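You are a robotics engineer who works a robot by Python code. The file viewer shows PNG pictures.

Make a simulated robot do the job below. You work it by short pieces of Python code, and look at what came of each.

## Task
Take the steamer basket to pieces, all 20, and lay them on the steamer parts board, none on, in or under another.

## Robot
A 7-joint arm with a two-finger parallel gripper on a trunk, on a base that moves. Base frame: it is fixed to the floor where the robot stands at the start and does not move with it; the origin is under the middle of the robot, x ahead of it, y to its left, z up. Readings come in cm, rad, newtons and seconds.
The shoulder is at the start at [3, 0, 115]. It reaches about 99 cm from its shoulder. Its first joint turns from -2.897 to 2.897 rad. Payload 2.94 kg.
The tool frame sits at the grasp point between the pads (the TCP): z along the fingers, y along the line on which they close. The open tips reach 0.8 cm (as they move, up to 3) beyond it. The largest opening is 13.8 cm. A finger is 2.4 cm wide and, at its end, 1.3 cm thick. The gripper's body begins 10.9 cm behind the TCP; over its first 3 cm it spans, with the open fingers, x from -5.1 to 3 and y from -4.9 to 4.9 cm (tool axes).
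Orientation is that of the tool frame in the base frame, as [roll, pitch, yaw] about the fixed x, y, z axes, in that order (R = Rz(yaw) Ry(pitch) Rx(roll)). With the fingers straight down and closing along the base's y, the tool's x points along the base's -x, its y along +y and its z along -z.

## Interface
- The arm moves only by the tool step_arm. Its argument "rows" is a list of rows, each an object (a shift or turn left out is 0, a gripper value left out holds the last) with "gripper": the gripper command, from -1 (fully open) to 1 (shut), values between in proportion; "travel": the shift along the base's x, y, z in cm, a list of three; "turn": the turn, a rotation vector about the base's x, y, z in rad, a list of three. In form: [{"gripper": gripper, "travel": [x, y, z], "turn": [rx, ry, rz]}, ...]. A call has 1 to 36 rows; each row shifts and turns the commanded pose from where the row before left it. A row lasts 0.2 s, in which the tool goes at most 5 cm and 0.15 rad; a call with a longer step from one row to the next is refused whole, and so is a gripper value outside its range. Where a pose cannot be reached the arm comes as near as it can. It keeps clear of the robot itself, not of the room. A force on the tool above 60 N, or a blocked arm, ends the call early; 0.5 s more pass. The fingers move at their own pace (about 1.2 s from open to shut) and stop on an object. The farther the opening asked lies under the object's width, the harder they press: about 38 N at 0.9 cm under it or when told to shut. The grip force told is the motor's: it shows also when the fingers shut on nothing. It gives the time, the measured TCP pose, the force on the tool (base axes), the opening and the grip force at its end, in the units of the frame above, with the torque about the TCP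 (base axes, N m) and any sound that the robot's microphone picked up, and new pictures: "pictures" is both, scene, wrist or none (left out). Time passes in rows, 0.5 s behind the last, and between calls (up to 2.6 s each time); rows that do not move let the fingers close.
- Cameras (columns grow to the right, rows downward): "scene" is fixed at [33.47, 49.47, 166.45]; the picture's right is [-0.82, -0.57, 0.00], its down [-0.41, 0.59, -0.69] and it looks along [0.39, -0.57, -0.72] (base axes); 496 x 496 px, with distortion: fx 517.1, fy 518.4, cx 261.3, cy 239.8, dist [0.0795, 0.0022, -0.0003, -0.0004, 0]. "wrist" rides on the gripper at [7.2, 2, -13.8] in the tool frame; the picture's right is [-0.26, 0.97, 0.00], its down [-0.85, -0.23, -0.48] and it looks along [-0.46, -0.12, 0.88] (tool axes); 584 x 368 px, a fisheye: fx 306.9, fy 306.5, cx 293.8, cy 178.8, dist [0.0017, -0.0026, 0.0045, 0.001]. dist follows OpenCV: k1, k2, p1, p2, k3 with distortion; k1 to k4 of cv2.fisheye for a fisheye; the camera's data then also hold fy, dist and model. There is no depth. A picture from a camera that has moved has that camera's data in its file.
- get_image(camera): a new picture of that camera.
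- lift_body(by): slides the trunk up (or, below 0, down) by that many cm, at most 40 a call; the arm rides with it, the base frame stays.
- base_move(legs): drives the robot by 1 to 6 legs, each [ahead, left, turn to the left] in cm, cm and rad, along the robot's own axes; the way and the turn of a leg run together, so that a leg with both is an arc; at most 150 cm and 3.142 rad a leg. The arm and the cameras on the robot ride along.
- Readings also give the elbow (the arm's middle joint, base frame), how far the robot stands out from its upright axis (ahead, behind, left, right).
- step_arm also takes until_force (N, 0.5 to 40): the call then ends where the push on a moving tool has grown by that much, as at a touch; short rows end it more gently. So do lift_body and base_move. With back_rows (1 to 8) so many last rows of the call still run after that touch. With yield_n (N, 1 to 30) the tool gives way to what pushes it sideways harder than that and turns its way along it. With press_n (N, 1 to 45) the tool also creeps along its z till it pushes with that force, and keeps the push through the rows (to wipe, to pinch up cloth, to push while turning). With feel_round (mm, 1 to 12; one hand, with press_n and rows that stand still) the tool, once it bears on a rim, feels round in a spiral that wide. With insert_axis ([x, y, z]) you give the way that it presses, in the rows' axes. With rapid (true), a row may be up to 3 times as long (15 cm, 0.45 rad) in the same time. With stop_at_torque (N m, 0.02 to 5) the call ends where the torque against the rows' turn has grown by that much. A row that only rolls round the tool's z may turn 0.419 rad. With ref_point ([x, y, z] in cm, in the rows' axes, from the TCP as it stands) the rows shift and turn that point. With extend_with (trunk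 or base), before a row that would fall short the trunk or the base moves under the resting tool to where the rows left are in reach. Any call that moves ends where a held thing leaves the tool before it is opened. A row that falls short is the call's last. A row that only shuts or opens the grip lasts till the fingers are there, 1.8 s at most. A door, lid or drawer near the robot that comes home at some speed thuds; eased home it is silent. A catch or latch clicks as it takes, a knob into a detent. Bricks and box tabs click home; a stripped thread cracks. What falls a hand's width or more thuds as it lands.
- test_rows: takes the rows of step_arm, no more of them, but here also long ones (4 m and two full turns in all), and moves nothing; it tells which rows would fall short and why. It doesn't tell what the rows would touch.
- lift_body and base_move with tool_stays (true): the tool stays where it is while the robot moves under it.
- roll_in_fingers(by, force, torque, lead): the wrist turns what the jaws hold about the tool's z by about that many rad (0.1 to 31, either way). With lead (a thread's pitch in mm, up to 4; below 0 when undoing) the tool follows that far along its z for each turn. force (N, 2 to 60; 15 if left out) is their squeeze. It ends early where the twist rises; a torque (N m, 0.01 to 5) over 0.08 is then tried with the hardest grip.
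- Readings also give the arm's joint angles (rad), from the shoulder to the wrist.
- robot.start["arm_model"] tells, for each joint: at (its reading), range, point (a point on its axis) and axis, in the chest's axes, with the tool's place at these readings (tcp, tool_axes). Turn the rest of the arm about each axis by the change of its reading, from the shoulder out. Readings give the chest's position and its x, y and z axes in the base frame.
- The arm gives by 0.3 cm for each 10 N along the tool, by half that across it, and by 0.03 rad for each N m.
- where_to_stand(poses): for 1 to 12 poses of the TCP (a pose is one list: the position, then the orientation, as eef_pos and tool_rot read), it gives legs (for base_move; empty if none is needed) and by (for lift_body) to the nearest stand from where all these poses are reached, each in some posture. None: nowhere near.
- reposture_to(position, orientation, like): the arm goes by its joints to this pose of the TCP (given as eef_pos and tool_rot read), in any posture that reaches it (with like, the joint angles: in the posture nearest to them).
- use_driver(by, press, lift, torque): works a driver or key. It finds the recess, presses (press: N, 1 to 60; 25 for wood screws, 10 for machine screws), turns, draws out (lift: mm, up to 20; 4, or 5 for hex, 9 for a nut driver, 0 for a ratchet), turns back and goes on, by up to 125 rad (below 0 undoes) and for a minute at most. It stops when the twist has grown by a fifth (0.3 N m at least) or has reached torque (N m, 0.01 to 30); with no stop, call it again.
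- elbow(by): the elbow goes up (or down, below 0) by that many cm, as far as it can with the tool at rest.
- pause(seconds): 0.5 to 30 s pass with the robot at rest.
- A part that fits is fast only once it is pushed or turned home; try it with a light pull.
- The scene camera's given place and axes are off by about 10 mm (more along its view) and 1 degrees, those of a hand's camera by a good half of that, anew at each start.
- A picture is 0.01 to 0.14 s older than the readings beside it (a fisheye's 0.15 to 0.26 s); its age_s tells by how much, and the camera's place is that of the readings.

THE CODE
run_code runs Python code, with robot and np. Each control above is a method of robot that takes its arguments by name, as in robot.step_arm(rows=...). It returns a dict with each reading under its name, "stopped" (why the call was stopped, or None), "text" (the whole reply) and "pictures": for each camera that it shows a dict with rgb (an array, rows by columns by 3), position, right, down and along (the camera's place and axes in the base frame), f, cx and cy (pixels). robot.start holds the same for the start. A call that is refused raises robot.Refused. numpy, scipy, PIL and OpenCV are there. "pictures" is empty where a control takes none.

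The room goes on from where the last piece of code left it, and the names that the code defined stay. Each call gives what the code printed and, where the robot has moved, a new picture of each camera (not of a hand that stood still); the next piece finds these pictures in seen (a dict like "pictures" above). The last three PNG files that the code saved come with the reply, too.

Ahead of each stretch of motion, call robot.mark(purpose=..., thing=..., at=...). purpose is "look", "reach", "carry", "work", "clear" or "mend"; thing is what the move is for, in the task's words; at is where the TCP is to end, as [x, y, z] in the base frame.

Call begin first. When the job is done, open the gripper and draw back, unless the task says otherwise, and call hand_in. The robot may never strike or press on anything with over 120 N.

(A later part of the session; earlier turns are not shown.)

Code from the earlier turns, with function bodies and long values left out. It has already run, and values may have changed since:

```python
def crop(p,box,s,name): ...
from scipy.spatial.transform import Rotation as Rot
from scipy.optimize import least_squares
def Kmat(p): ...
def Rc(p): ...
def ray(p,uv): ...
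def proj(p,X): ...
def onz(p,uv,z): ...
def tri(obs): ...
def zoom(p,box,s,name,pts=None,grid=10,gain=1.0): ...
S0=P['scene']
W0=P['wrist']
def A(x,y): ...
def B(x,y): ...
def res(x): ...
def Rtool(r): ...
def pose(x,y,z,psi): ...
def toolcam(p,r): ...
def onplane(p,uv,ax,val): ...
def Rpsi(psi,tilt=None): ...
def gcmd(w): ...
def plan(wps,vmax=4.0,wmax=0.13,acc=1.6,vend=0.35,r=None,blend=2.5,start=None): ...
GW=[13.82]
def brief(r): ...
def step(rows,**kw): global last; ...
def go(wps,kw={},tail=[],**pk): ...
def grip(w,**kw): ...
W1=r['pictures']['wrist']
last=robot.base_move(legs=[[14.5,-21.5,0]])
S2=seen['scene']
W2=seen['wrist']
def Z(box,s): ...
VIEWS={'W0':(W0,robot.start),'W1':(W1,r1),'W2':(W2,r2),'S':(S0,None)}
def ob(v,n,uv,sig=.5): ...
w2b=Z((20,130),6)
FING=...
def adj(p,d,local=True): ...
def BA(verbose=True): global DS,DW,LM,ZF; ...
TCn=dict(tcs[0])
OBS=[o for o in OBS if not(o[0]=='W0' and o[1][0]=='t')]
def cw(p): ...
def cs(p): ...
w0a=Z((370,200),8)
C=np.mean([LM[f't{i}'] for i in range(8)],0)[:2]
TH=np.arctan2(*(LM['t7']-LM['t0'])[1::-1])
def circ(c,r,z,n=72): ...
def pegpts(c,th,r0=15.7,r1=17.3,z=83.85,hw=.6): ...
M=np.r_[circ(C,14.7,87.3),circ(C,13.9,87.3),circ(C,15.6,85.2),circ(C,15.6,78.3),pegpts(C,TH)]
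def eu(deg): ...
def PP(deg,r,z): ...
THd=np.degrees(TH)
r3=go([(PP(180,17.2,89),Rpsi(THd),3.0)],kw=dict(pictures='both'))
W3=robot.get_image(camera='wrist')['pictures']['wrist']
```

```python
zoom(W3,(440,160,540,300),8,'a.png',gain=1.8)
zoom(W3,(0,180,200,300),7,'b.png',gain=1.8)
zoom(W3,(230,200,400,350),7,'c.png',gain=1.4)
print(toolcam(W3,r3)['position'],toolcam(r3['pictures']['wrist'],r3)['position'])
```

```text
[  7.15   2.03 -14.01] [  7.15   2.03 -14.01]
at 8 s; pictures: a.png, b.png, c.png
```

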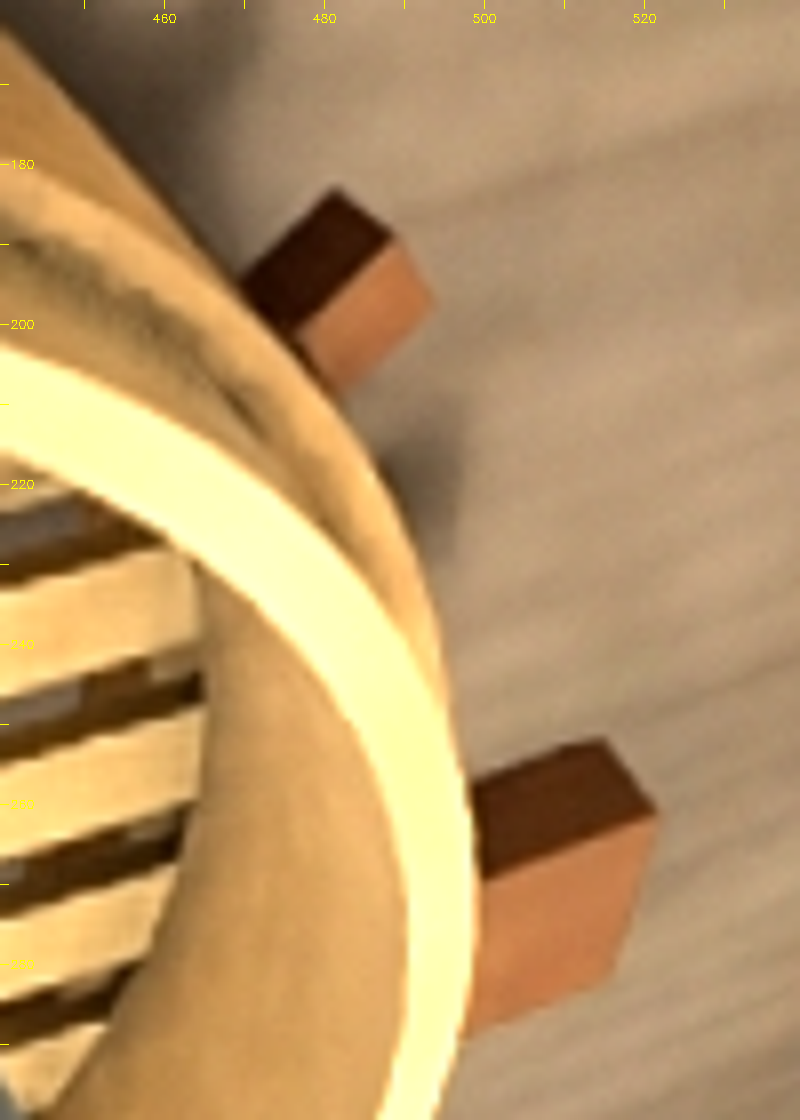

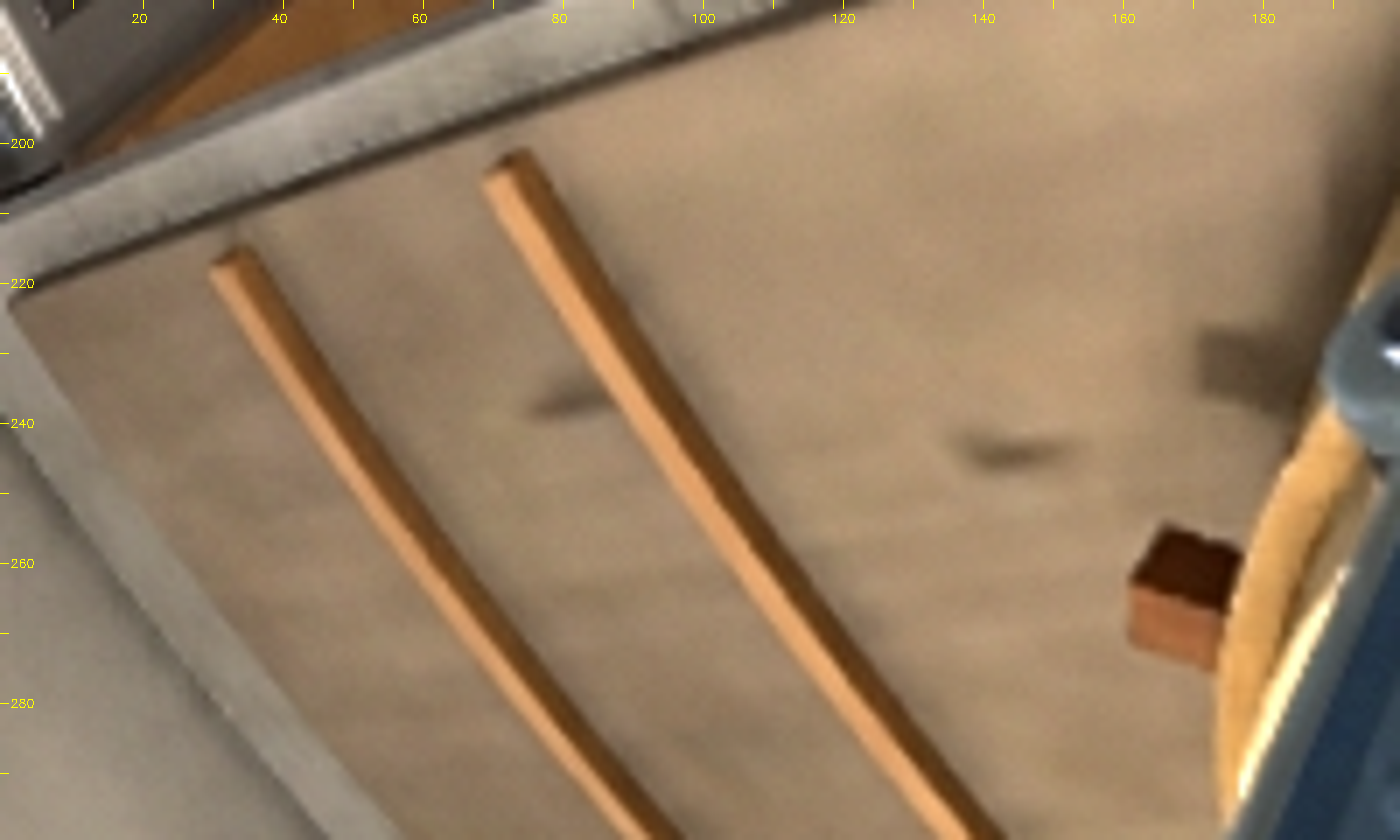

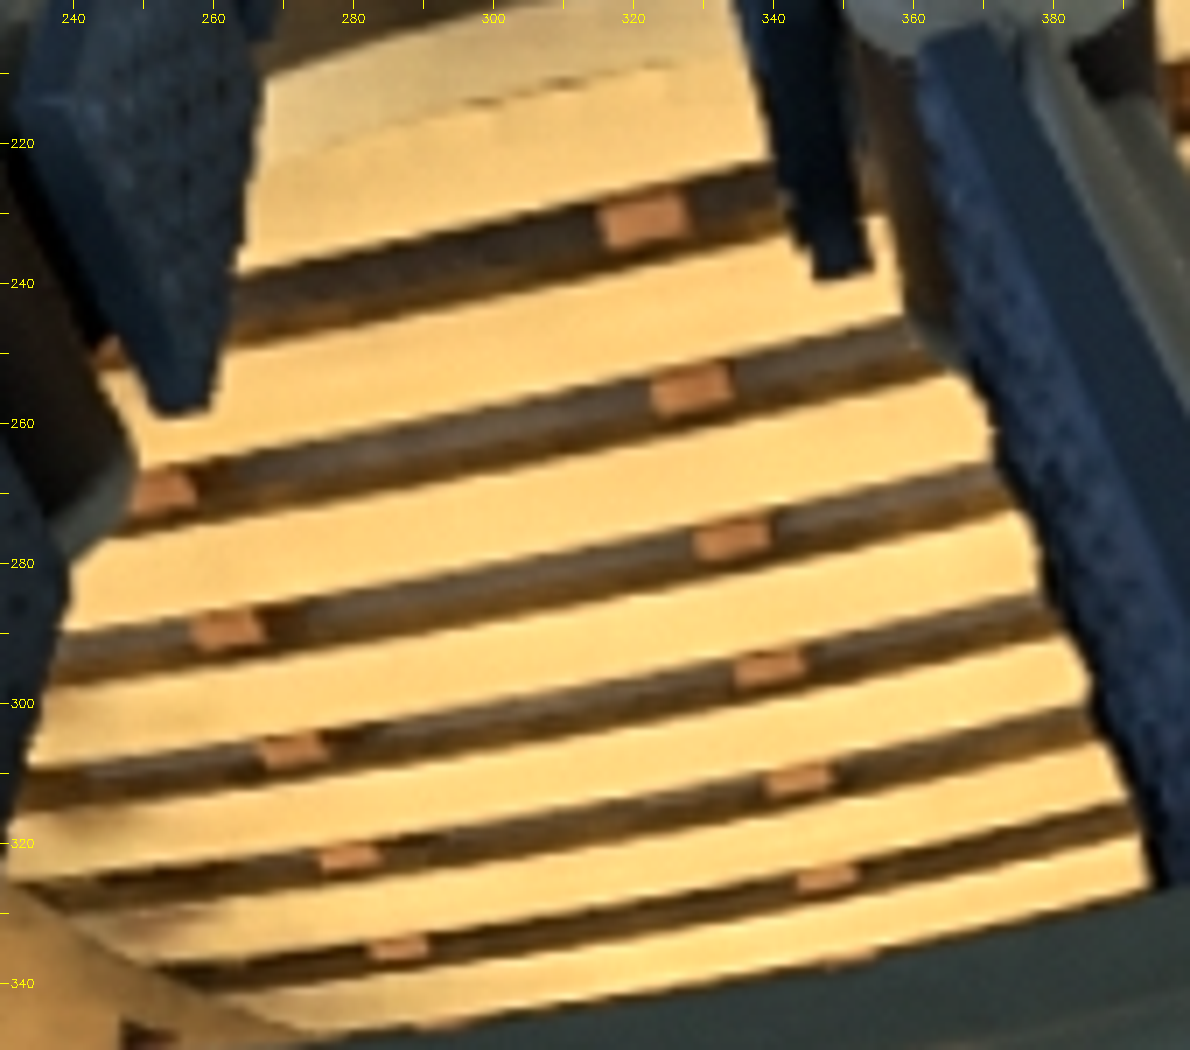

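```python
VIEWS['W3']=(W3,r3)
a=Z((220,60),7);ob('W3','p180a',a(443,572),.8);ob('W3','p180b',a(574,540),.8)
a=Z((440,160),8);ob('W3','p120a',a(398,237));ob('W3','p120b',a(435,300));ob('W3','l90a',a(658,812));ob('W3','l90b',a(612,975))
a=Z((0,180),7);ob('W3','corner',a(5,305));ob('W3','bat1',a(221,265));ob('W3','bat2',a(498,172));ob('W3','k2',a(1010,454),1);ob('W3','p240a',a(1128,580));ob('W3','p240b',a(1128,638))
a=Z((230,200),7)
for i,q in enumerate([(643,219),(692,389),(732,539),(769,668),(799,780),(826,879)]): ob('W3',f't{i+1}',a(*q),.7)
FING+= [('W3',Z((220,60),7)(290,570),1,-1.54,'zc3'),('W3',Z((220,60),7)(383,808),-1,-1.54,'zc3'),('W3',Z((220,60),7)(675,472),1,1.54,'zc3')]
BA()
C=np.mean([LM[f't{i}'] for i in range(8)],0)[:2];print(C)
for n in('p180','p120','p240','l90'):
    m=(LM[n+'a']+LM[n+'b'])/2;d=m[:2]-C;print(n,m,np.hypot(*d),np.degrees(np.arctan2(d[1],d[0])),np.linalg.norm(LM[n+'a']-LM[n+'b']))
```

```text
W0 [('corner', 0.6), ('bat1', 0.2), ('bat2', 0.4), ('k1', 0.2), ('k2', 0.3), ('t2', 0.1), ('t3', 0.1), ('t4', 0.1), ('t5', 0.2), ('t6', 0.1), ('t7', 0.1), ('p240a', 0.1), ('p240b', 0.5)]
W1 [('p180a', 0.3), ('p180b', 0.3), ('p120a', 0.4), ('p120b', 0.5), ('l90a', 0.5), ('l90b', 0.1), ('corner', 0.5), ('bat1', 0.2), ('bat2', 0.2), ('k1', 0.5), ('k2', 0.2)]
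W2 [('t0', 0.1), ('t1', 0.1), ('t2', 0.0), ('t3', 0.1), ('t4', 0.0), ('t5', 0.1), ('t6', 0.1), ('t7', 0.1), ('p180a', 0.3), ('p180b', 0.1), ('p120a', 0.1), ('p120b', 0.3), ('l90a', 0.4), ('l90b', 0.3), ('corner', 0.3), ('bat1', 0.3), ('bat2', 0.3), ('k1', 0.1), ('k2', 0.5), ('p240a', 0.3), ('p240b', 0.2)]
S [('t0', 0.1), ('t1', 0.1), ('t2', 0.1), ('t3', 0.3), ('t4', 0.1), ('t5', 0.1), ('t6', 0.1), ('t7', 0.1), ('p180a', 1.0), ('p180b', 0.4), ('p120a', 0.7), ('p120b', 0.7), ('l90a', 0.8), ('l90b', 0.1), ('corner', 0.7), ('bat1', 0.5), ('bat2', 0.4), ('k1', 0.3), ('k2', 0.5)]
W3 [('p180a', 0.8), ('p180b', 0.6), ('p120a', 0.1), ('p120b', 0.2), ('l90a', 0.3), ('l90b', 0.2), ('corner', 0.4), ('bat1', 0.4), ('bat2', 0.2), ('k2', 0.2), ('p240a', 0.2), ('p240b', 0.3), ('t1', 0.2), ('t2', 0.0), ('t3', 0.1), ('t4', 0.2), ('t5', 0.2), ('t6', 0.1)]
fing [[-1.2, -0.9], [-1.0, -1.0], [1.8, -2.2], [2.2, -1.4], [0.1, 0.3], [0.6, -0.8], [0.7, -0.3], [0.2, 0.6], [0.4, 1.2], [-0.6, -0.3], [-2.8, 0.1], [-1.8, 2.9], [0.2, -0.2], [0.2, 0.6], [-0.1, -0.5], [1.7, -0.0], [0.2, 0.3], [-0.2, 0.1]]
DW [-0.02  0.22  0.69] [ 0.13 -0.15  0.12] DS [ 0.08 -0.55 -0.56] [-0.04 -0.12  0.14] {'zc': np.float64(2.743245295137892), 'zc3': np.float64(2.748527818133337), 'zo': np.float64(0.7364915608757558), 'zo2': np.float64(-2.4451249957683507), 'zo3': np.float64(-6.4276927441478255)} 1.1368166515055236
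sd [0.06 0.08 0.12] [0.21 0.19 0.12] lm sd [0.16 0.15 0.23]
bat1 [ 47.78 -48.92  79.3 ]
bat2 [ 47.98 -39.92  79.21]
corner [ 47.14 -59.22  78.49]
k1 [ 52.64 -42.52  78.59]
k2 [ 55.53 -33.73  78.57]
l90a [62.98  4.07 86.13]
l90b [65.88  3.96 86.2 ]
p120a [55.15  0.71 83.69]
p120b [56.19  1.35 83.58]
p180a [ 46.7  -14.31  83.76]
p180b [ 46.73 -13.09  83.77]
p240a [ 54.68 -28.69  83.44]
p240b [ 55.55 -29.18  83.62]
t0 [ 53.5  -13.9   81.19]
t1 [ 56.5  -13.96  81.29]
t2 [ 59.55 -14.03  81.26]
t3 [ 62.57 -14.1   81.28]
t4 [ 65.62 -14.15  81.26]
t5 [ 68.6  -14.22  81.29]
t6 [ 71.65 -14.29  81.31]
t7 [ 74.68 -14.36  81.24]
[ 64.08 -14.13]
p180 [ 46.72 -13.7   83.76] 17.37065598097555 178.5961988779417 1.2243994142178236
p120 [55.67  1.03 83.64] 17.335268036815282 119.04424443209112 1.2259772312089288
p240 [ 55.12 -28.94  83.53] 17.312250234114302 -121.19196500340783 1.0173090617316236
l90 [64.43  4.01 86.16] 18.141646375086697 88.9045675067768 2.898403406480588
at 8 s; pictures: none, as the robot has not moved
```

```python
TH=np.radians(-1.2);THd=-1.2
go([(PP(180,17.25,85.4),Rpsi(THd),2.2)])
grip(0.5)
robot.mark(purpose='work',thing='near peg',at=list(PP(180,20.6,85.4)))
r=step([{'travel':list(eu(180)*.4)}]*3,until_force=12,pictures='both')
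zoom(cw(r['pictures']['wrist']),(200,60,480,300),5,'a.png',pts=np.r_[pegpts(C,TH),circ(C,14.75,87.2,120)],gain=1.5)
```

```text
t 8.7 pos [46.87, -13.86, 85.46] rot [ 0.2 -0.  -1.1] F [0.2, -0.1, 0.1] T [-0.02, -0.01, 0.01] w 2.22 gf 0.4 stop None
    ["joints allow a turn about the tool's z of: [3.84, -4.538]"]
t 9.5 pos [46.87, -13.87, 85.45] rot [ 0.1 -0.  -1.1] F [0.8, -0.7, 0.2] T [0.01, -0.03, 0.01] w 1.29 gf 30.4 stop None
    ['mean force: [-0.17, -0.01, -0.01]', "joints allow a turn about the tool's z of: [3.84, -4.538]"]
t 10.6 pos [45.65, -13.78, 85.36] rot [ 0.2  0.2 -1. ] F [1.5, -0.3, 0.5] T [-0.03, 0.09, 0.01] w 1.29 gf 30.1 stop None
    ["joints allow a turn about the tool's z of: [3.84, -4.538]"]
at 11 s; pictures: scene, wrist, a.png
```

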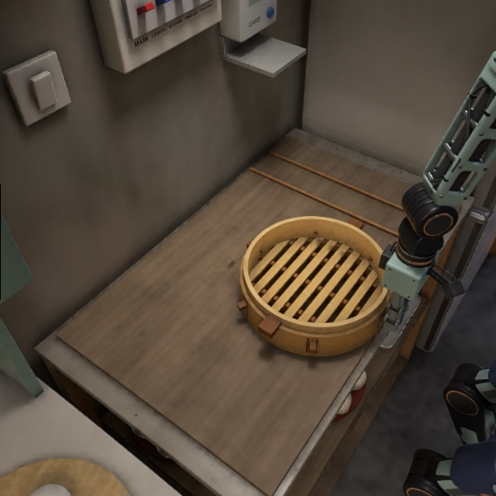

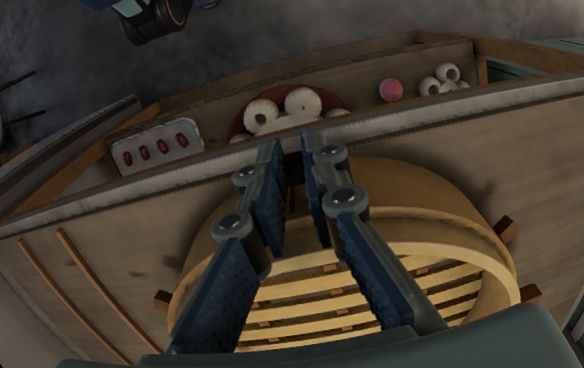

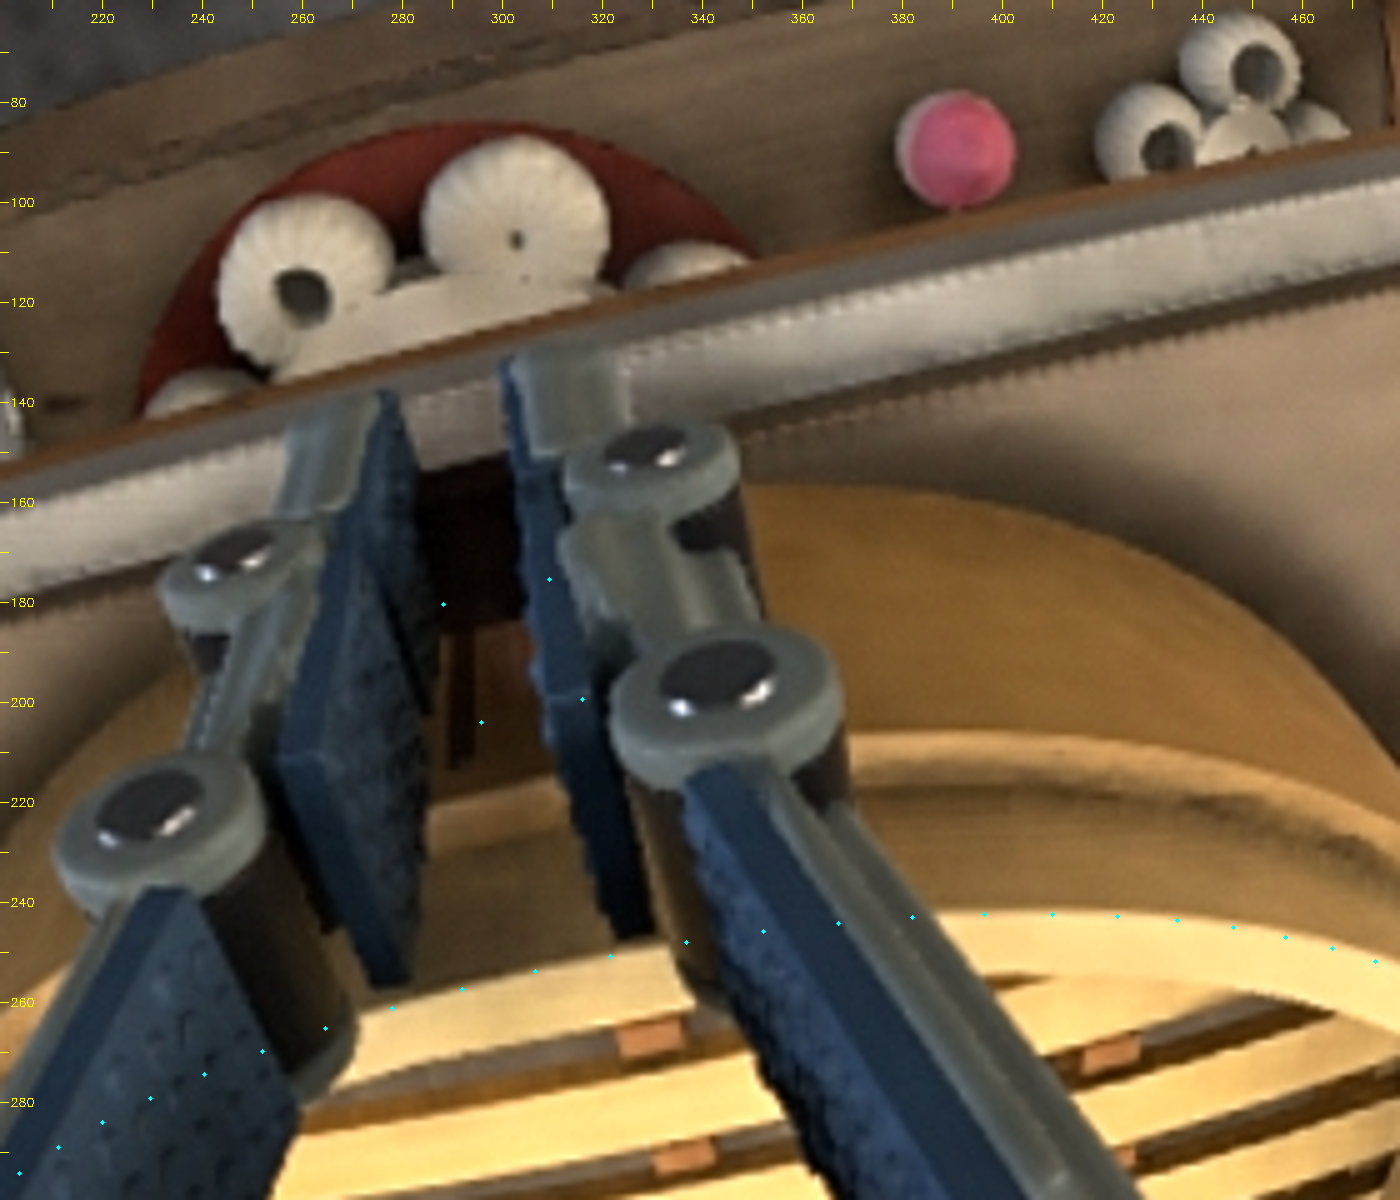

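```python
from scipy.ndimage import map_coordinates, gaussian_filter
def gray(p,s=.6): return gaussian_filter(p['rgb'].astype(float).mean(2),s)
def samp(img,uv): return map_coordinates(img,[uv[:,1],uv[:,0]],order=1,mode='nearest')
C0=C.copy();TH0=TH
def refpts():
    L=[]
    for r in np.arange(13.4,15.3,.15): L.append(circ((0,0),r,87.2,180))
    g=np.mgrid[-11:11:.25,-11:11:.25].reshape(2,-1).T;g=g[np.hypot(*g.T)<10];L.append(np.c_[g,np.full(len(g),81.3)])
    g=np.mgrid[-2:2:.15,15:18.8:.15].reshape(2,-1).T;L.append(np.c_[g,np.full(len(g),86.15)]);L.append(np.c_[g,np.full(len(g),86.15)])
    return np.concatenate(L)
RP=refpts()
def xf(Pl,c,th):
    R=np.array([[np.cos(th),-np.sin(th)],[np.sin(th),np.cos(th)]]);return np.c_[Pl[:,:2]@R.T+c,Pl[:,2]]
def track(S,ref=S0,Pl=None,c0=None,th0=None,init=None):
    Pl=RP if Pl is None else Pl;c0=C0 if c0 is None else c0;th0=TH0 if th0 is None else th0
    x=np.r_[C,TH,1,0] if init is None else np.r_[init,1,0]
    for sg in(1.5,.6):
        a=samp(gray(ref,sg),proj(cs(ref),xf(Pl,c0,th0)));g=gray(S,sg)
        s=least_squares(lambda x:samp(g,proj(cs(S),xf(Pl,x[:2],x[2])))*x[3]+x[4]-a,x,loss='cauchy',f_scale=6,x_scale=[1,1,.1,1,100],diff_step=None);x=s.x
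    return x[:2],x[2],np.median(abs(s.fun))
for S in (S2,r3['pictures']['scene'],seen['scene']):
    c,th,e=track(S);print(c,np.degrees(th),e)
```

```text
[ 64.08 -14.13] -1.2010473967271371 0.5628540825442485
[ 64.08 -14.13] -1.2032223808483344 0.5880915560774298
[ 63.88 -14.1 ] -1.2942274445025894 1.6784630873963948
at 11 s; pictures: none, as the robot has not moved
```

```python
r=step([{'travel':list(eu(180)*.5)}]*5,until_force=12,pictures='both')
c,th,e=track(r['pictures']['scene']);print(c,np.degrees(th),e)
zoom(cw(r['pictures']['wrist']),(230,110,370,270),7,'a.png',gain=2.2)
zoom(r['pictures']['scene'],(350,280,440,360),10,'b.png',gain=2)
BC=onz(cs(S0),[(461,205),(287,135),(56,335),(272,496)],78.55);print(BC)
```

```text
t 12.0 pos [43.23, -13.63, 85.46] rot [ 0.1 -0.  -1.2] F [0.3, -0.2, -0.2] T [-0.01, 0.02, 0.02] w 1.29 gf 30.1 stop None
    ["joints allow a turn about the tool's z of: [3.84, -4.538]"]
[ 63.38 -14.08] -1.3096849640294104 1.9744624697484987
[[ 47.28 -59.09  78.55]
 [ 99.78 -60.44  78.55]
 [100.96  23.95  78.55]
 [ 48.55  24.77  78.55]]
at 12 s; pictures: scene, wrist, a.png, b.png
```

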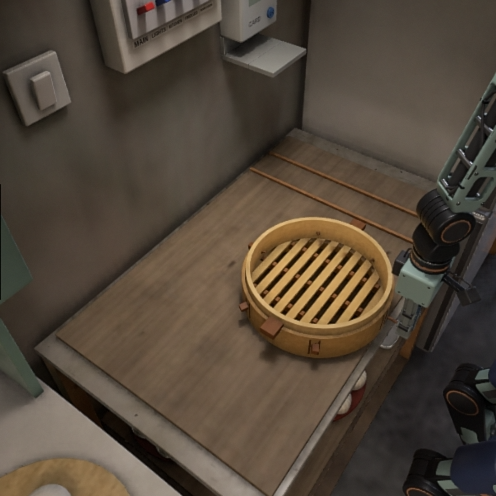

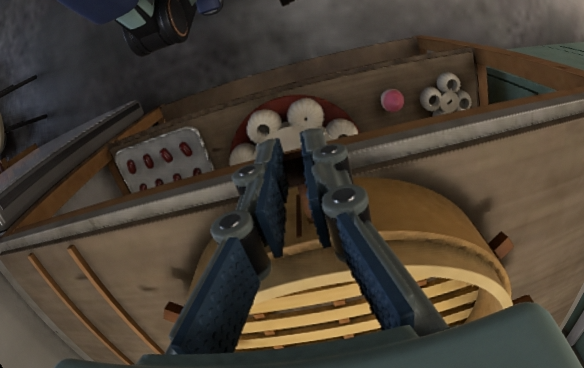

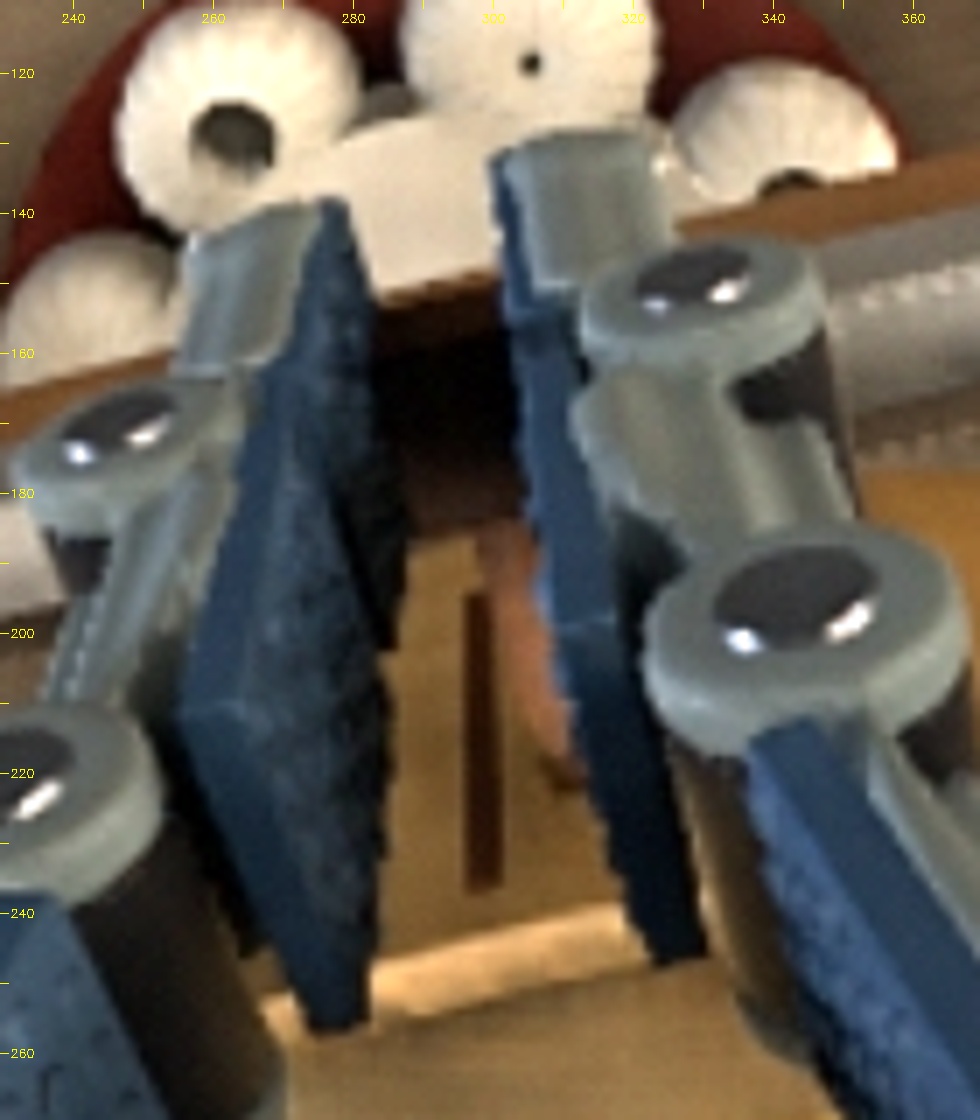

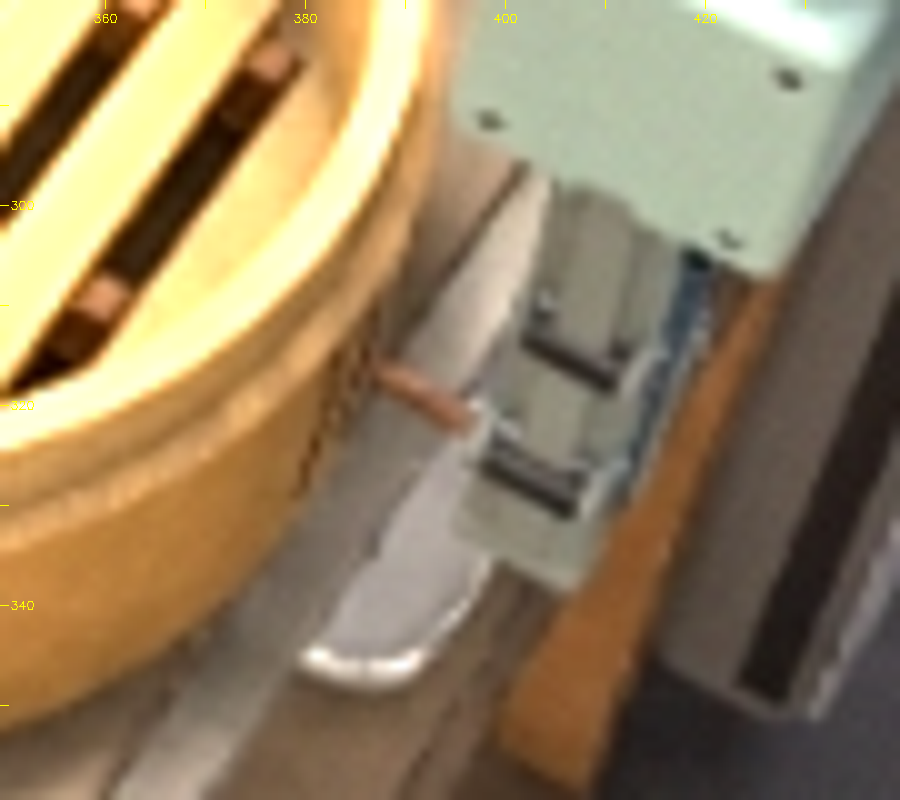

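```python
C,TH=c,th;THd=np.degrees(TH)
robot.mark(purpose='carry',thing='near peg',at=[51,21,81.5])
go([((41.9,-13.6,85.45),),((41.9,-6,85.6),),((51,21,84.5),),((51,21,82.4),)],blend=3)
r=step([{'travel':[0,0,-.3]}]*5,until_force=2.5,pictures='both')
zoom(cw(r['pictures']['wrist']),(230,110,370,270),7,'a.png',gain=2.2)
c,th,e=track(r['pictures']['scene']);print(c,np.degrees(th),e)
```

```text
t 15.0 pos [50.96, 20.96, 82.29] rot [-0.2  0.1 -1.2] F [0.2, 0.3, -0.3] T [0.01, -0.02, -0.02] w 1.29 gf 30.2 stop None
    ["joints allow a turn about the tool's z of: [2.793, -4.712]"]
t 16.2 pos [51.13, 20.87, 82.08] rot [-0.2  0.1 -1.2] F [0.4, 0.4, 0.7] T [0.0, 0.01, 0.01] w 1.29 gf 23.6 stop stopped in row 3: the force on the tool changed by as much as was asked; the commanded pose now lies on the row's line, as far along as the tool got
    ["joints allow a turn about the tool's z of: [2.793, -4.712]", "stopped in row 3: the force on the tool changed by as much as was asked; the commanded pose now lies on the row's line, as far along as the tool got"]
[ 63.4  -14.11] -1.3375110867724638 10.284130634943349
at 16 s; pictures: scene, wrist, a.png
```

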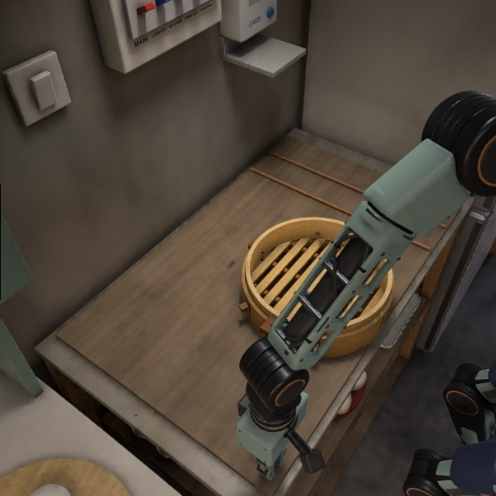

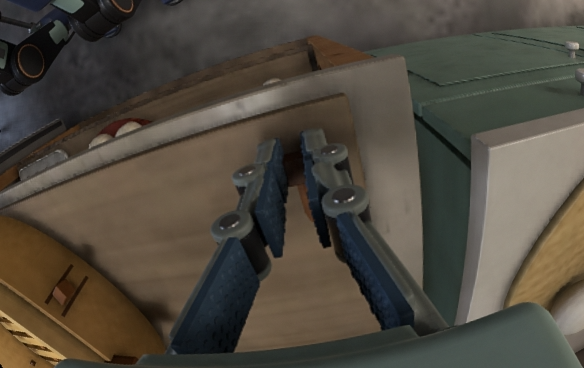

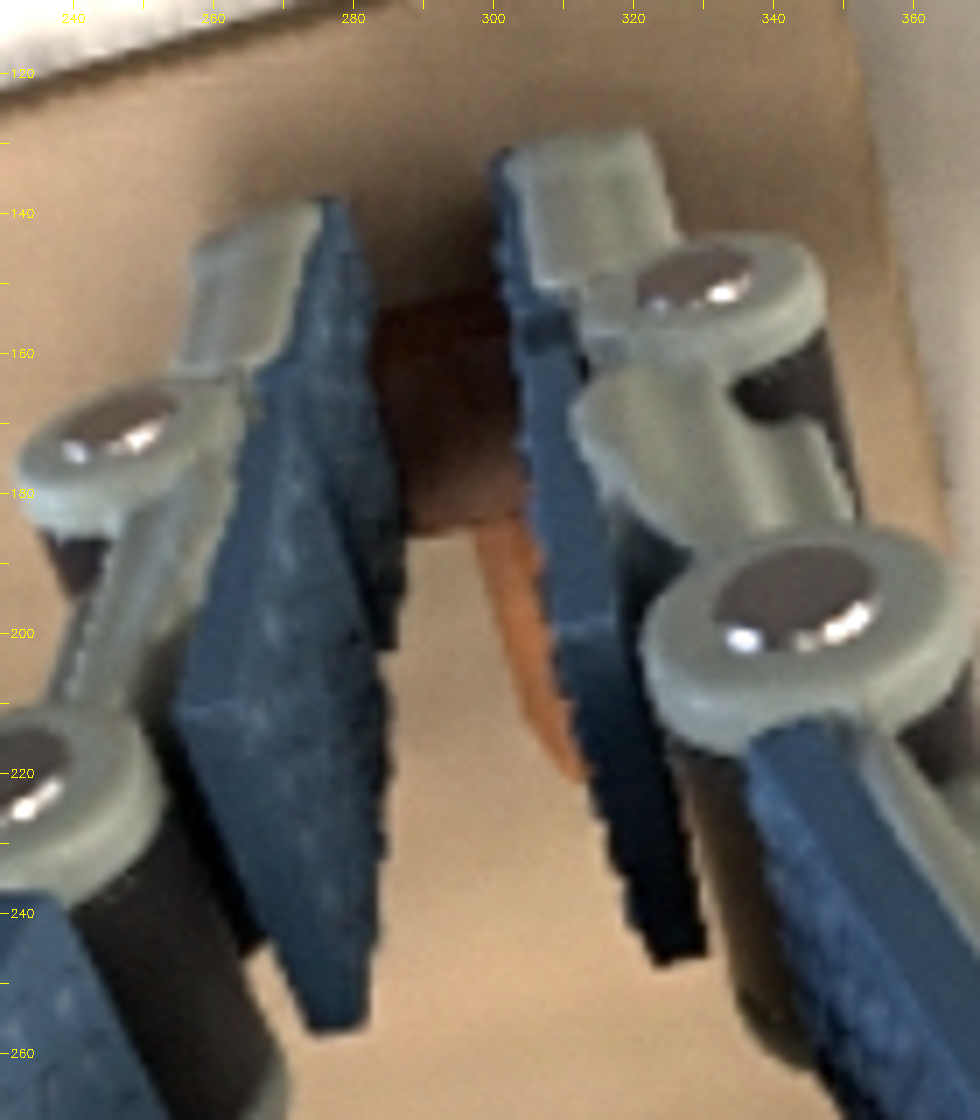

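```python
r4=last;W4=seen['wrist']
zoom(W4,(320,40,440,130),9,'a.png',gain=1.6)
zoom(W2,(490,20,584,80),10,'b.png',gain=1.6)
zoom(W1,(400,125,480,185),10,'c.png',gain=1.6)
a=Z((440,160),8)
X=LM['p120a'];d=ray(cw(W3),[a(335,187)])[0];o=cw(W3)['position'];t=np.dot((X-o)[:2],d[:2])/np.dot(d[:2],d[:2]);print(X,o+t*d)
tc=adj(TCn,DW);a=Z((230,110),7)
print(onplane(tc,[a(378,312),a(405,538),a(583,782)],1,-.62),onplane(tc,[a(583,782)],1,0),onplane(tc,[a(345,200),a(395,650)],1,-.64),onplane(tc,[a(492,160)],1,.64))
```

```text
[55.15  0.71 83.69] [55.29  0.53 82.4 ]
[[ 0.07 -0.62  2.66]
 [-0.87 -0.62  0.54]
 [-7.87 -0.62  6.67]] [[-4.19  0.    1.6 ]] [[ 0.99 -0.64  2.92]
 [-0.81 -0.64 -1.1 ]] [[1.21 0.64 2.34]]
at 16 s; pictures: a.png, b.png, c.png
```

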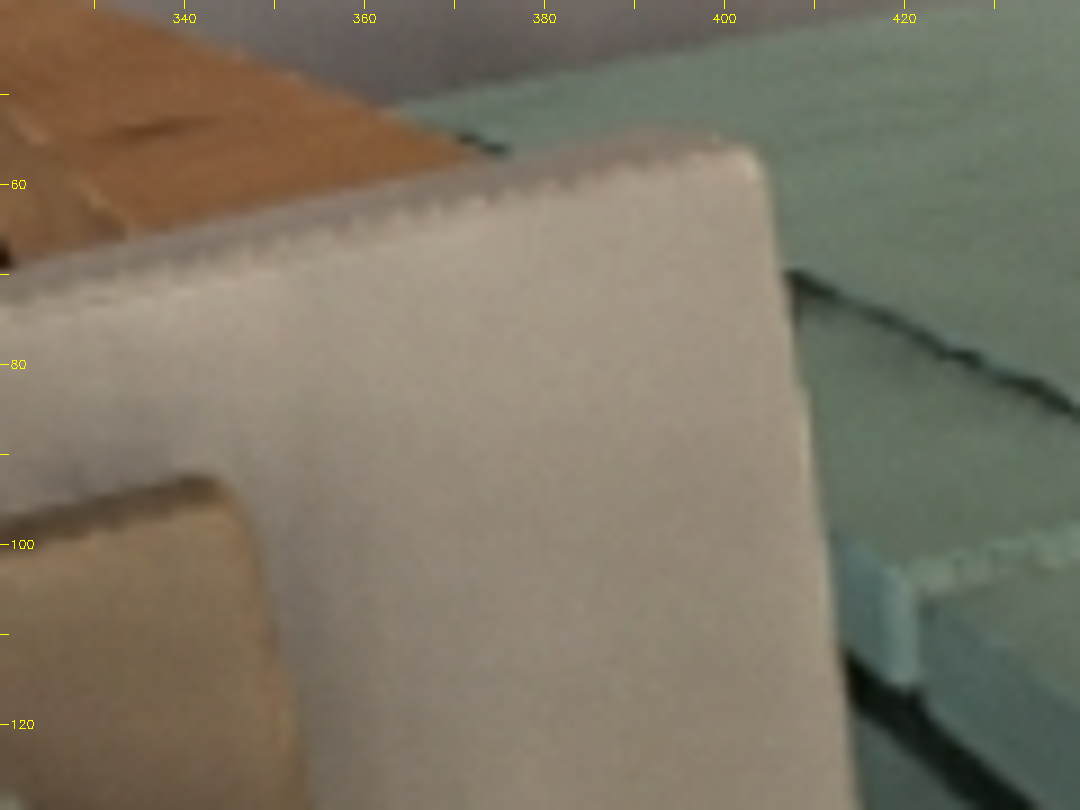

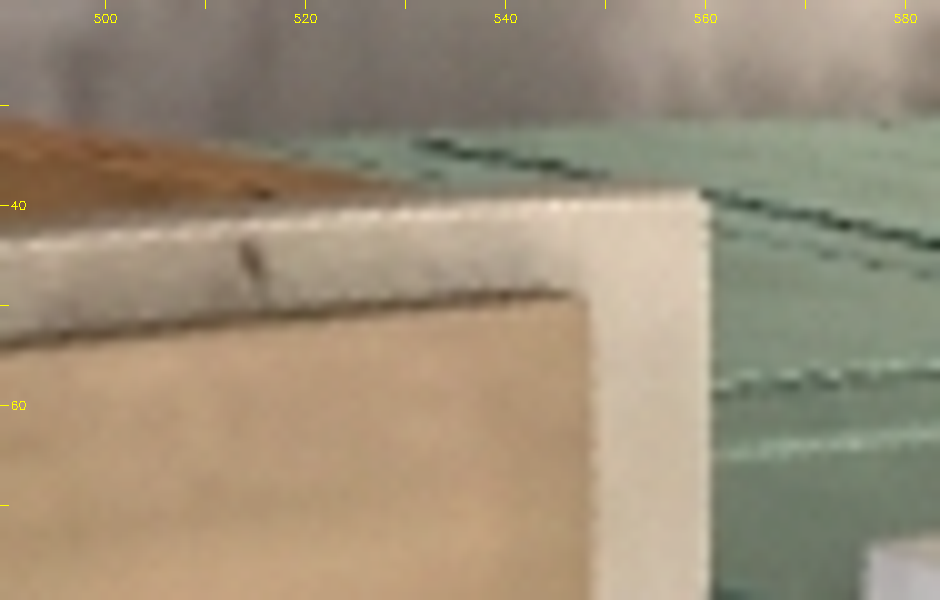

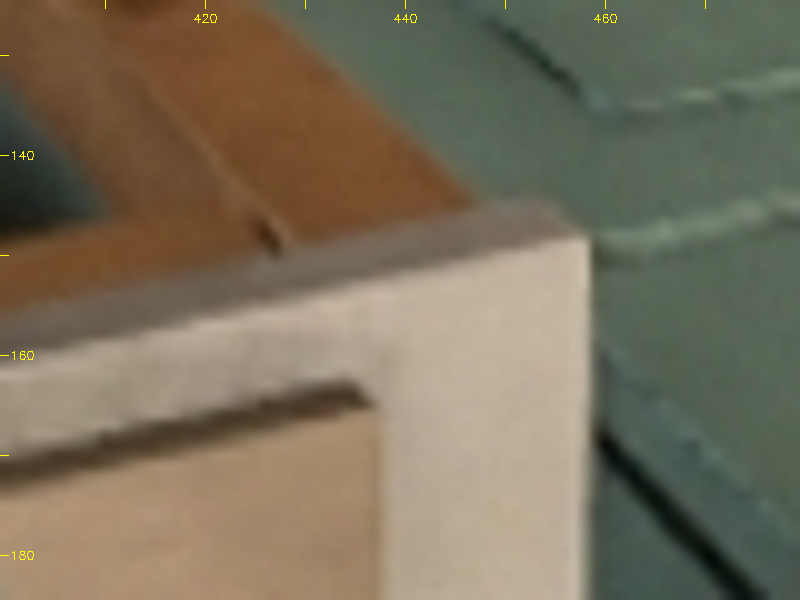

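```python
VIEWS['W4']=(W4,r4)
a=Z((320,40),9);ob('W4','bl',a(240,490),.8);ob('W4','tl',a(760,147),.8)
a=Z((490,20),10);ob('W2','bl',a(587,297),.6);ob('W2','tl',a(708,196),.6)
a=Z((400,125),10);ob('W1','bl',a(379,406),.6);ob('W1','tl',a(589,235),.6)
BA()
print(last['text'])
```

```text
W0 [('corner', 0.6), ('bat1', 0.2), ('bat2', 0.4), ('k1', 0.2), ('k2', 0.3), ('t2', 0.1), ('t3', 0.1), ('t4', 0.1), ('t5', 0.2), ('t6', 0.2), ('t7', 0.1), ('p240a', 0.1), ('p240b', 0.5)]
W1 [('p180a', 0.3), ('p180b', 0.4), ('p120a', 0.4), ('p120b', 0.5), ('l90a', 0.6), ('l90b', 0.1), ('corner', 0.4), ('bat1', 0.2), ('bat2', 0.1), ('k1', 0.4), ('k2', 0.1), ('bl', 0.4), ('tl', 0.5)]
W2 [('t0', 0.1), ('t1', 0.0), ('t2', 0.0), ('t3', 0.1), ('t4', 0.0), ('t5', 0.1), ('t6', 0.1), ('t7', 0.1), ('p180a', 0.3), ('p180b', 0.1), ('p120a', 0.1), ('p120b', 0.4), ('l90a', 0.5), ('l90b', 0.3), ('corner', 0.3), ('bat1', 0.3), ('bat2', 0.3), ('k1', 0.1), ('k2', 0.5), ('p240a', 0.3), ('p240b', 0.2), ('bl', 0.2), ('tl', 0.2)]
S [('t0', 0.1), ('t1', 0.1), ('t2', 0.1), ('t3', 0.2), ('t4', 0.1), ('t5', 0.1), ('t6', 0.1), ('t7', 0.1), ('p180a', 1.0), ('p180b', 0.4), ('p120a', 0.7), ('p120b', 0.7), ('l90a', 0.8), ('l90b', 0.1), ('corner', 0.7), ('bat1', 0.4), ('bat2', 0.4), ('k1', 0.3), ('k2', 0.5)]
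W3 [('p180a', 0.7), ('p180b', 0.6), ('p120a', 0.2), ('p120b', 0.2), ('l90a', 0.3), ('l90b', 0.2), ('corner', 0.4), ('bat1', 0.5), ('bat2', 0.2), ('k2', 0.2), ('p240a', 0.2), ('p240b', 0.3), ('t1', 0.1), ('t2', 0.1), ('t3', 0.1), ('t4', 0.2), ('t5', 0.2), ('t6', 0.1)]
W4 [('bl', 0.2), ('tl', 0.4)]
fing [[-1.1, -0.9], [-0.9, -1.0], [1.8, -2.3], [2.3, -1.5], [0.1, 0.4], [0.6, -0.7], [0.7, -0.4], [0.2, 0.5], [0.4, 1.2], [-0.6, -0.3], [-2.9, 0.1], [-1.9, 2.9], [0.1, -0.2], [0.3, 0.7], [-0.1, -0.5], [1.7, -0.0], [0.2, 0.3], [-0.2, 0.1]]
DW [0.02 0.21 0.7 ] [ 0.08 -0.26  0.16] DS [ 0.02 -0.53 -0.44] [ 0.01 -0.03  0.17] {'zc': np.float64(2.7368631621938673), 'zc3': np.float64(2.7416467141842045), 'zo': np.float64(0.7352929839728172), 'zo2': np.float64(-2.4445831509977616), 'zo3': np.float64(-6.4234514873996735)} 1.1364678341423964
sd [0.06 0.08 0.12] [0.19 0.18 0.11] lm sd [0.16 0.15 0.22]
bat1 [ 47.7  -48.91  79.45]
bat2 [ 47.92 -39.94  79.33]
bl [48.79 24.66 78.56]
corner [ 47.04 -59.17  78.68]
k1 [ 52.56 -42.54  78.73]
k2 [ 55.46 -33.77  78.69]
l90a [62.97  3.95 86.16]
l90b [65.86  3.84 86.23]
p120a [55.14  0.61 83.74]
p120b [56.18  1.24 83.63]
p180a [ 46.68 -14.36  83.85]
p180b [ 46.71 -13.14  83.86]
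p240a [ 54.64 -28.74  83.52]
p240b [ 55.5  -29.23  83.7 ]
t0 [ 53.47 -13.97  81.28]
t1 [ 56.46 -14.03  81.37]
t2 [ 59.52 -14.11  81.33]
t3 [ 62.53 -14.19  81.35]
t4 [ 65.57 -14.24  81.33]
t5 [ 68.55 -14.31  81.36]
t6 [ 71.59 -14.39  81.39]
t7 [ 74.62 -14.46  81.31]
tl [47.62 28.79 77.39]
time_s: 16.2
eef_pos: [51.13, 20.87, 82.08]
tool_rot: [-3.138, -0.002, 3.121]
contact_force: [0.4, 0.4, 0.7]
ft_torque: [0.0, 0.01, 0.01]
width: 1.29
grip_force: 23.6
joint angles: [-0.665, 0.929, 0.333, 1.585, -0.417, 0.703, 1.216]
elbow: [40.55, -1.64, 133.9]
joints allow a turn about the tool's z of: [2.793, -4.712]
trunk travel left (down, up): [-37.0, 8.3]
robot x, y, heading: [14.19, -21.15, -0.003]
stands out: [42.0, 28.3, 47.7, 28.3]
chest position: [14.09, -21.5, 114.95]
chest axes: [[1.0, 0.0, 0.0], [0.0, 1.0, 0.0001], [0.0, -0.0001, 1.0]]
stopped in row 3: the force on the tool changed by as much as was asked; the commanded pose now lies on the row's line, as far along as the tool got
at 16 s; pictures: none, as the robot has not moved
```

```python
C0=np.mean([LM[f't{i}'] for i in range(8)],0)[:2];TH0=np.radians(-1.25)
C,TH,e=track(r['pictures']['scene']);THd=np.degrees(TH);print(C0,C,THd,e)
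ZP=85.7
def opn(w,n=2): 
    GW[0]=w;return [{'gripper':gcmd(w)}]*n
def release_then(w,wps,kw={},n=2,**pk):
    pre=opn(w,n);rows,g=plan(wps,**pk);r=step(pre+rows,**kw);GW[0]=g;return r
robot.mark(purpose='reach',thing='second peg',at=list(PP(120,17.25,ZP)))
p=np.array(last['eef_pos'])
r=release_then(2.4,[(p+[0,0,4.0],None,2.4),(PP(120,21.5,ZP+.6),Rpsi(-60+THd),2.8),(PP(120,17.3,ZP),None,2.8)],kw=dict(pictures='both'))
W5=r['pictures']['wrist'];r5=r
zoom(cw(W5),(220,100,400,280),6,'a.png',pts=pegpts(C,TH,z=83.75),gain=2)
print(track(r['pictures']['scene']))
```

```text
[ 64.04 -14.21] [ 63.35 -14.19] -1.402104945568024 10.464729265013588
t 19.8 pos [54.74, 1.07, 85.64] rot [  0.3  -0.1 -61.1] F [0.1, 0.0, 0.7] T [0.01, -0.03, -0.02] w 2.75 gf 0.5 stop None
    ["joints allow a turn about the tool's z of: [2.269, -5.585]"]
(array([ 63.33, -14.18]), np.float64(-0.023249756714426337), np.float64(7.6125534770663705))
at 20 s; pictures: scene, wrist, a.png
```

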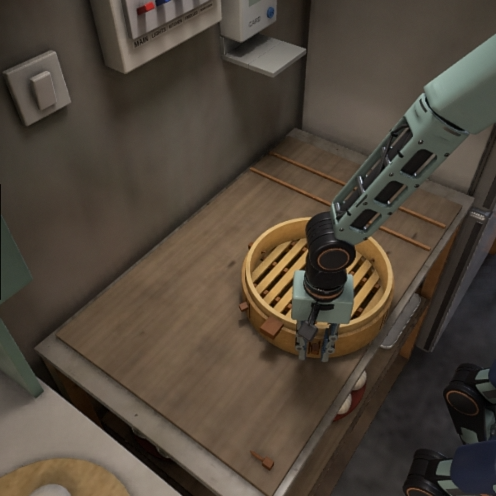

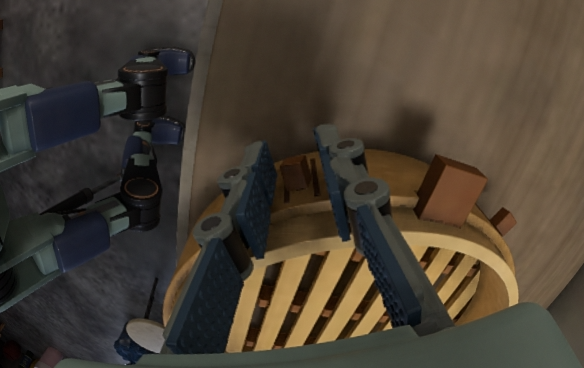

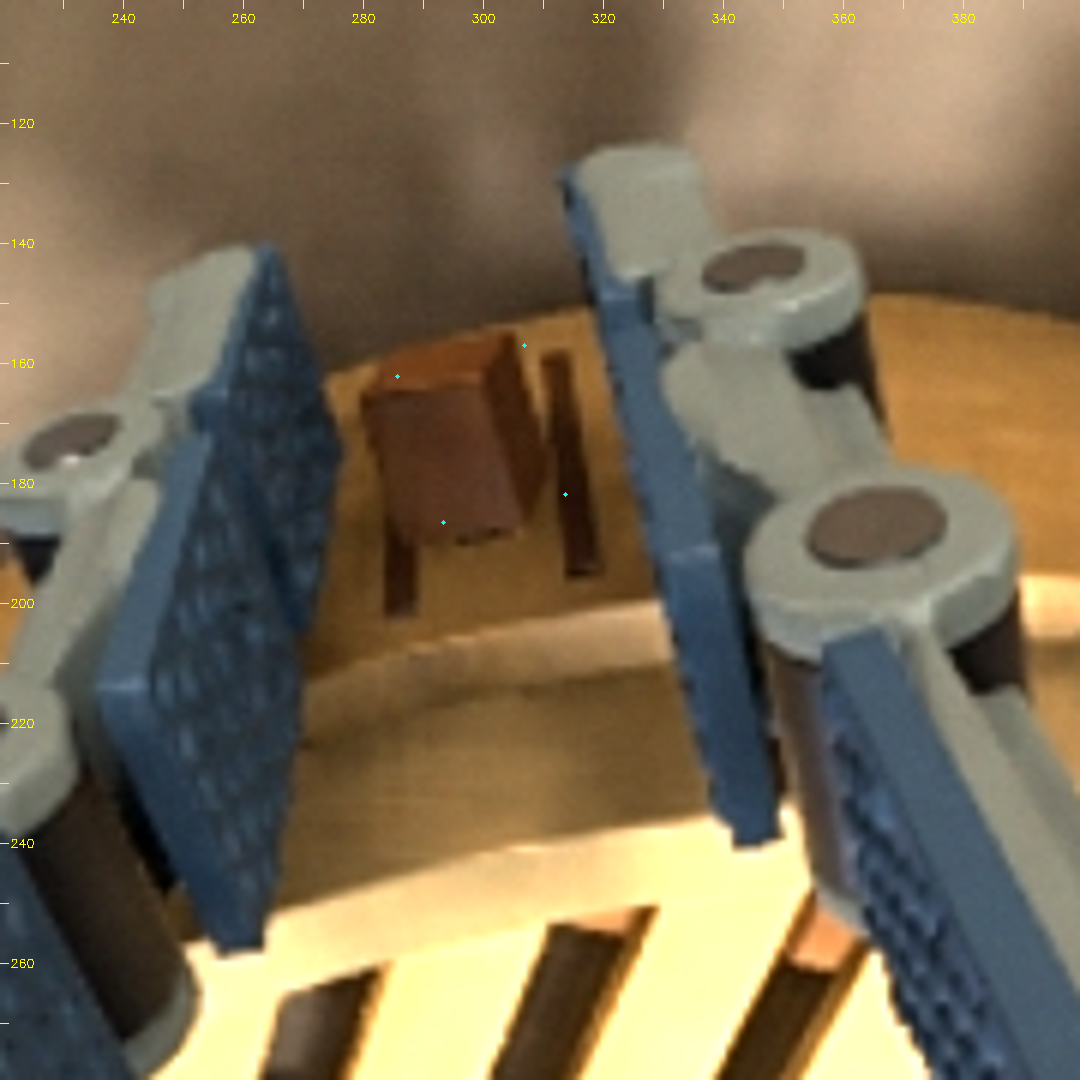

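```python
W5=seen['wrist'];VIEWS['W5']=(W5,r5)
for v in VIEWS:
    if VIEWS[v][1] is not None:
        t=toolcam(*VIEWS[v]);print(v,t['position'],np.degrees(Rot.from_matrix(Rc(t)@Rc(TCn).T).as_rotvec()))
print(r5['pictures']['wrist']['position'],W5['position'])
zoom(W5,(400,140,530,260),8,'a.png',gain=1.8)
zoom(W5,(240,140,400,360),5,'b.png',gain=1.5,pts=xf(np.array([[x,y,81.35] for x in np.arange(-10.5,11,3.02) for y in (-7.5,0,7.5)]),C,TH))
a=Z((220,100),6)
X=onz(cw(W5),[a(361,397),a(482,383),a(519,529),a(395,548)],83.75);print(X);print((X-np.array(r5['eef_pos']))@Rtool(r5))
```

```text
W0 [  7.13   1.95 -13.86] [ 0.03  0.06 -0.07]
W1 [  7.27   2.   -13.93] [ 0.04 -0.01 -0.02]
W2 [  7.16   2.01 -13.9 ] [-0.06 -0.05  0.09]
W3 [  7.15   2.03 -14.01] [0.02 0.04 0.14]
W4 [  7.2    2.03 -13.78] [0.13 0.04 0.14]
W5 [  7.08   2.13 -13.9 ] [-0.01 -0.06  0.05]
[53.13  8.26 99.56] [53.13  8.26 99.56]
[[54.26  0.43 83.75]
 [55.31  0.82 83.75]
 [56.03 -0.59 83.75]
 [54.92 -1.07 83.75]]
[[-0.33 -0.74  1.89]
 [-0.49  0.37  1.89]
 [-2.08  0.32  1.89]
 [-1.97 -0.89  1.88]]
at 20 s; pictures: a.png, b.png
```

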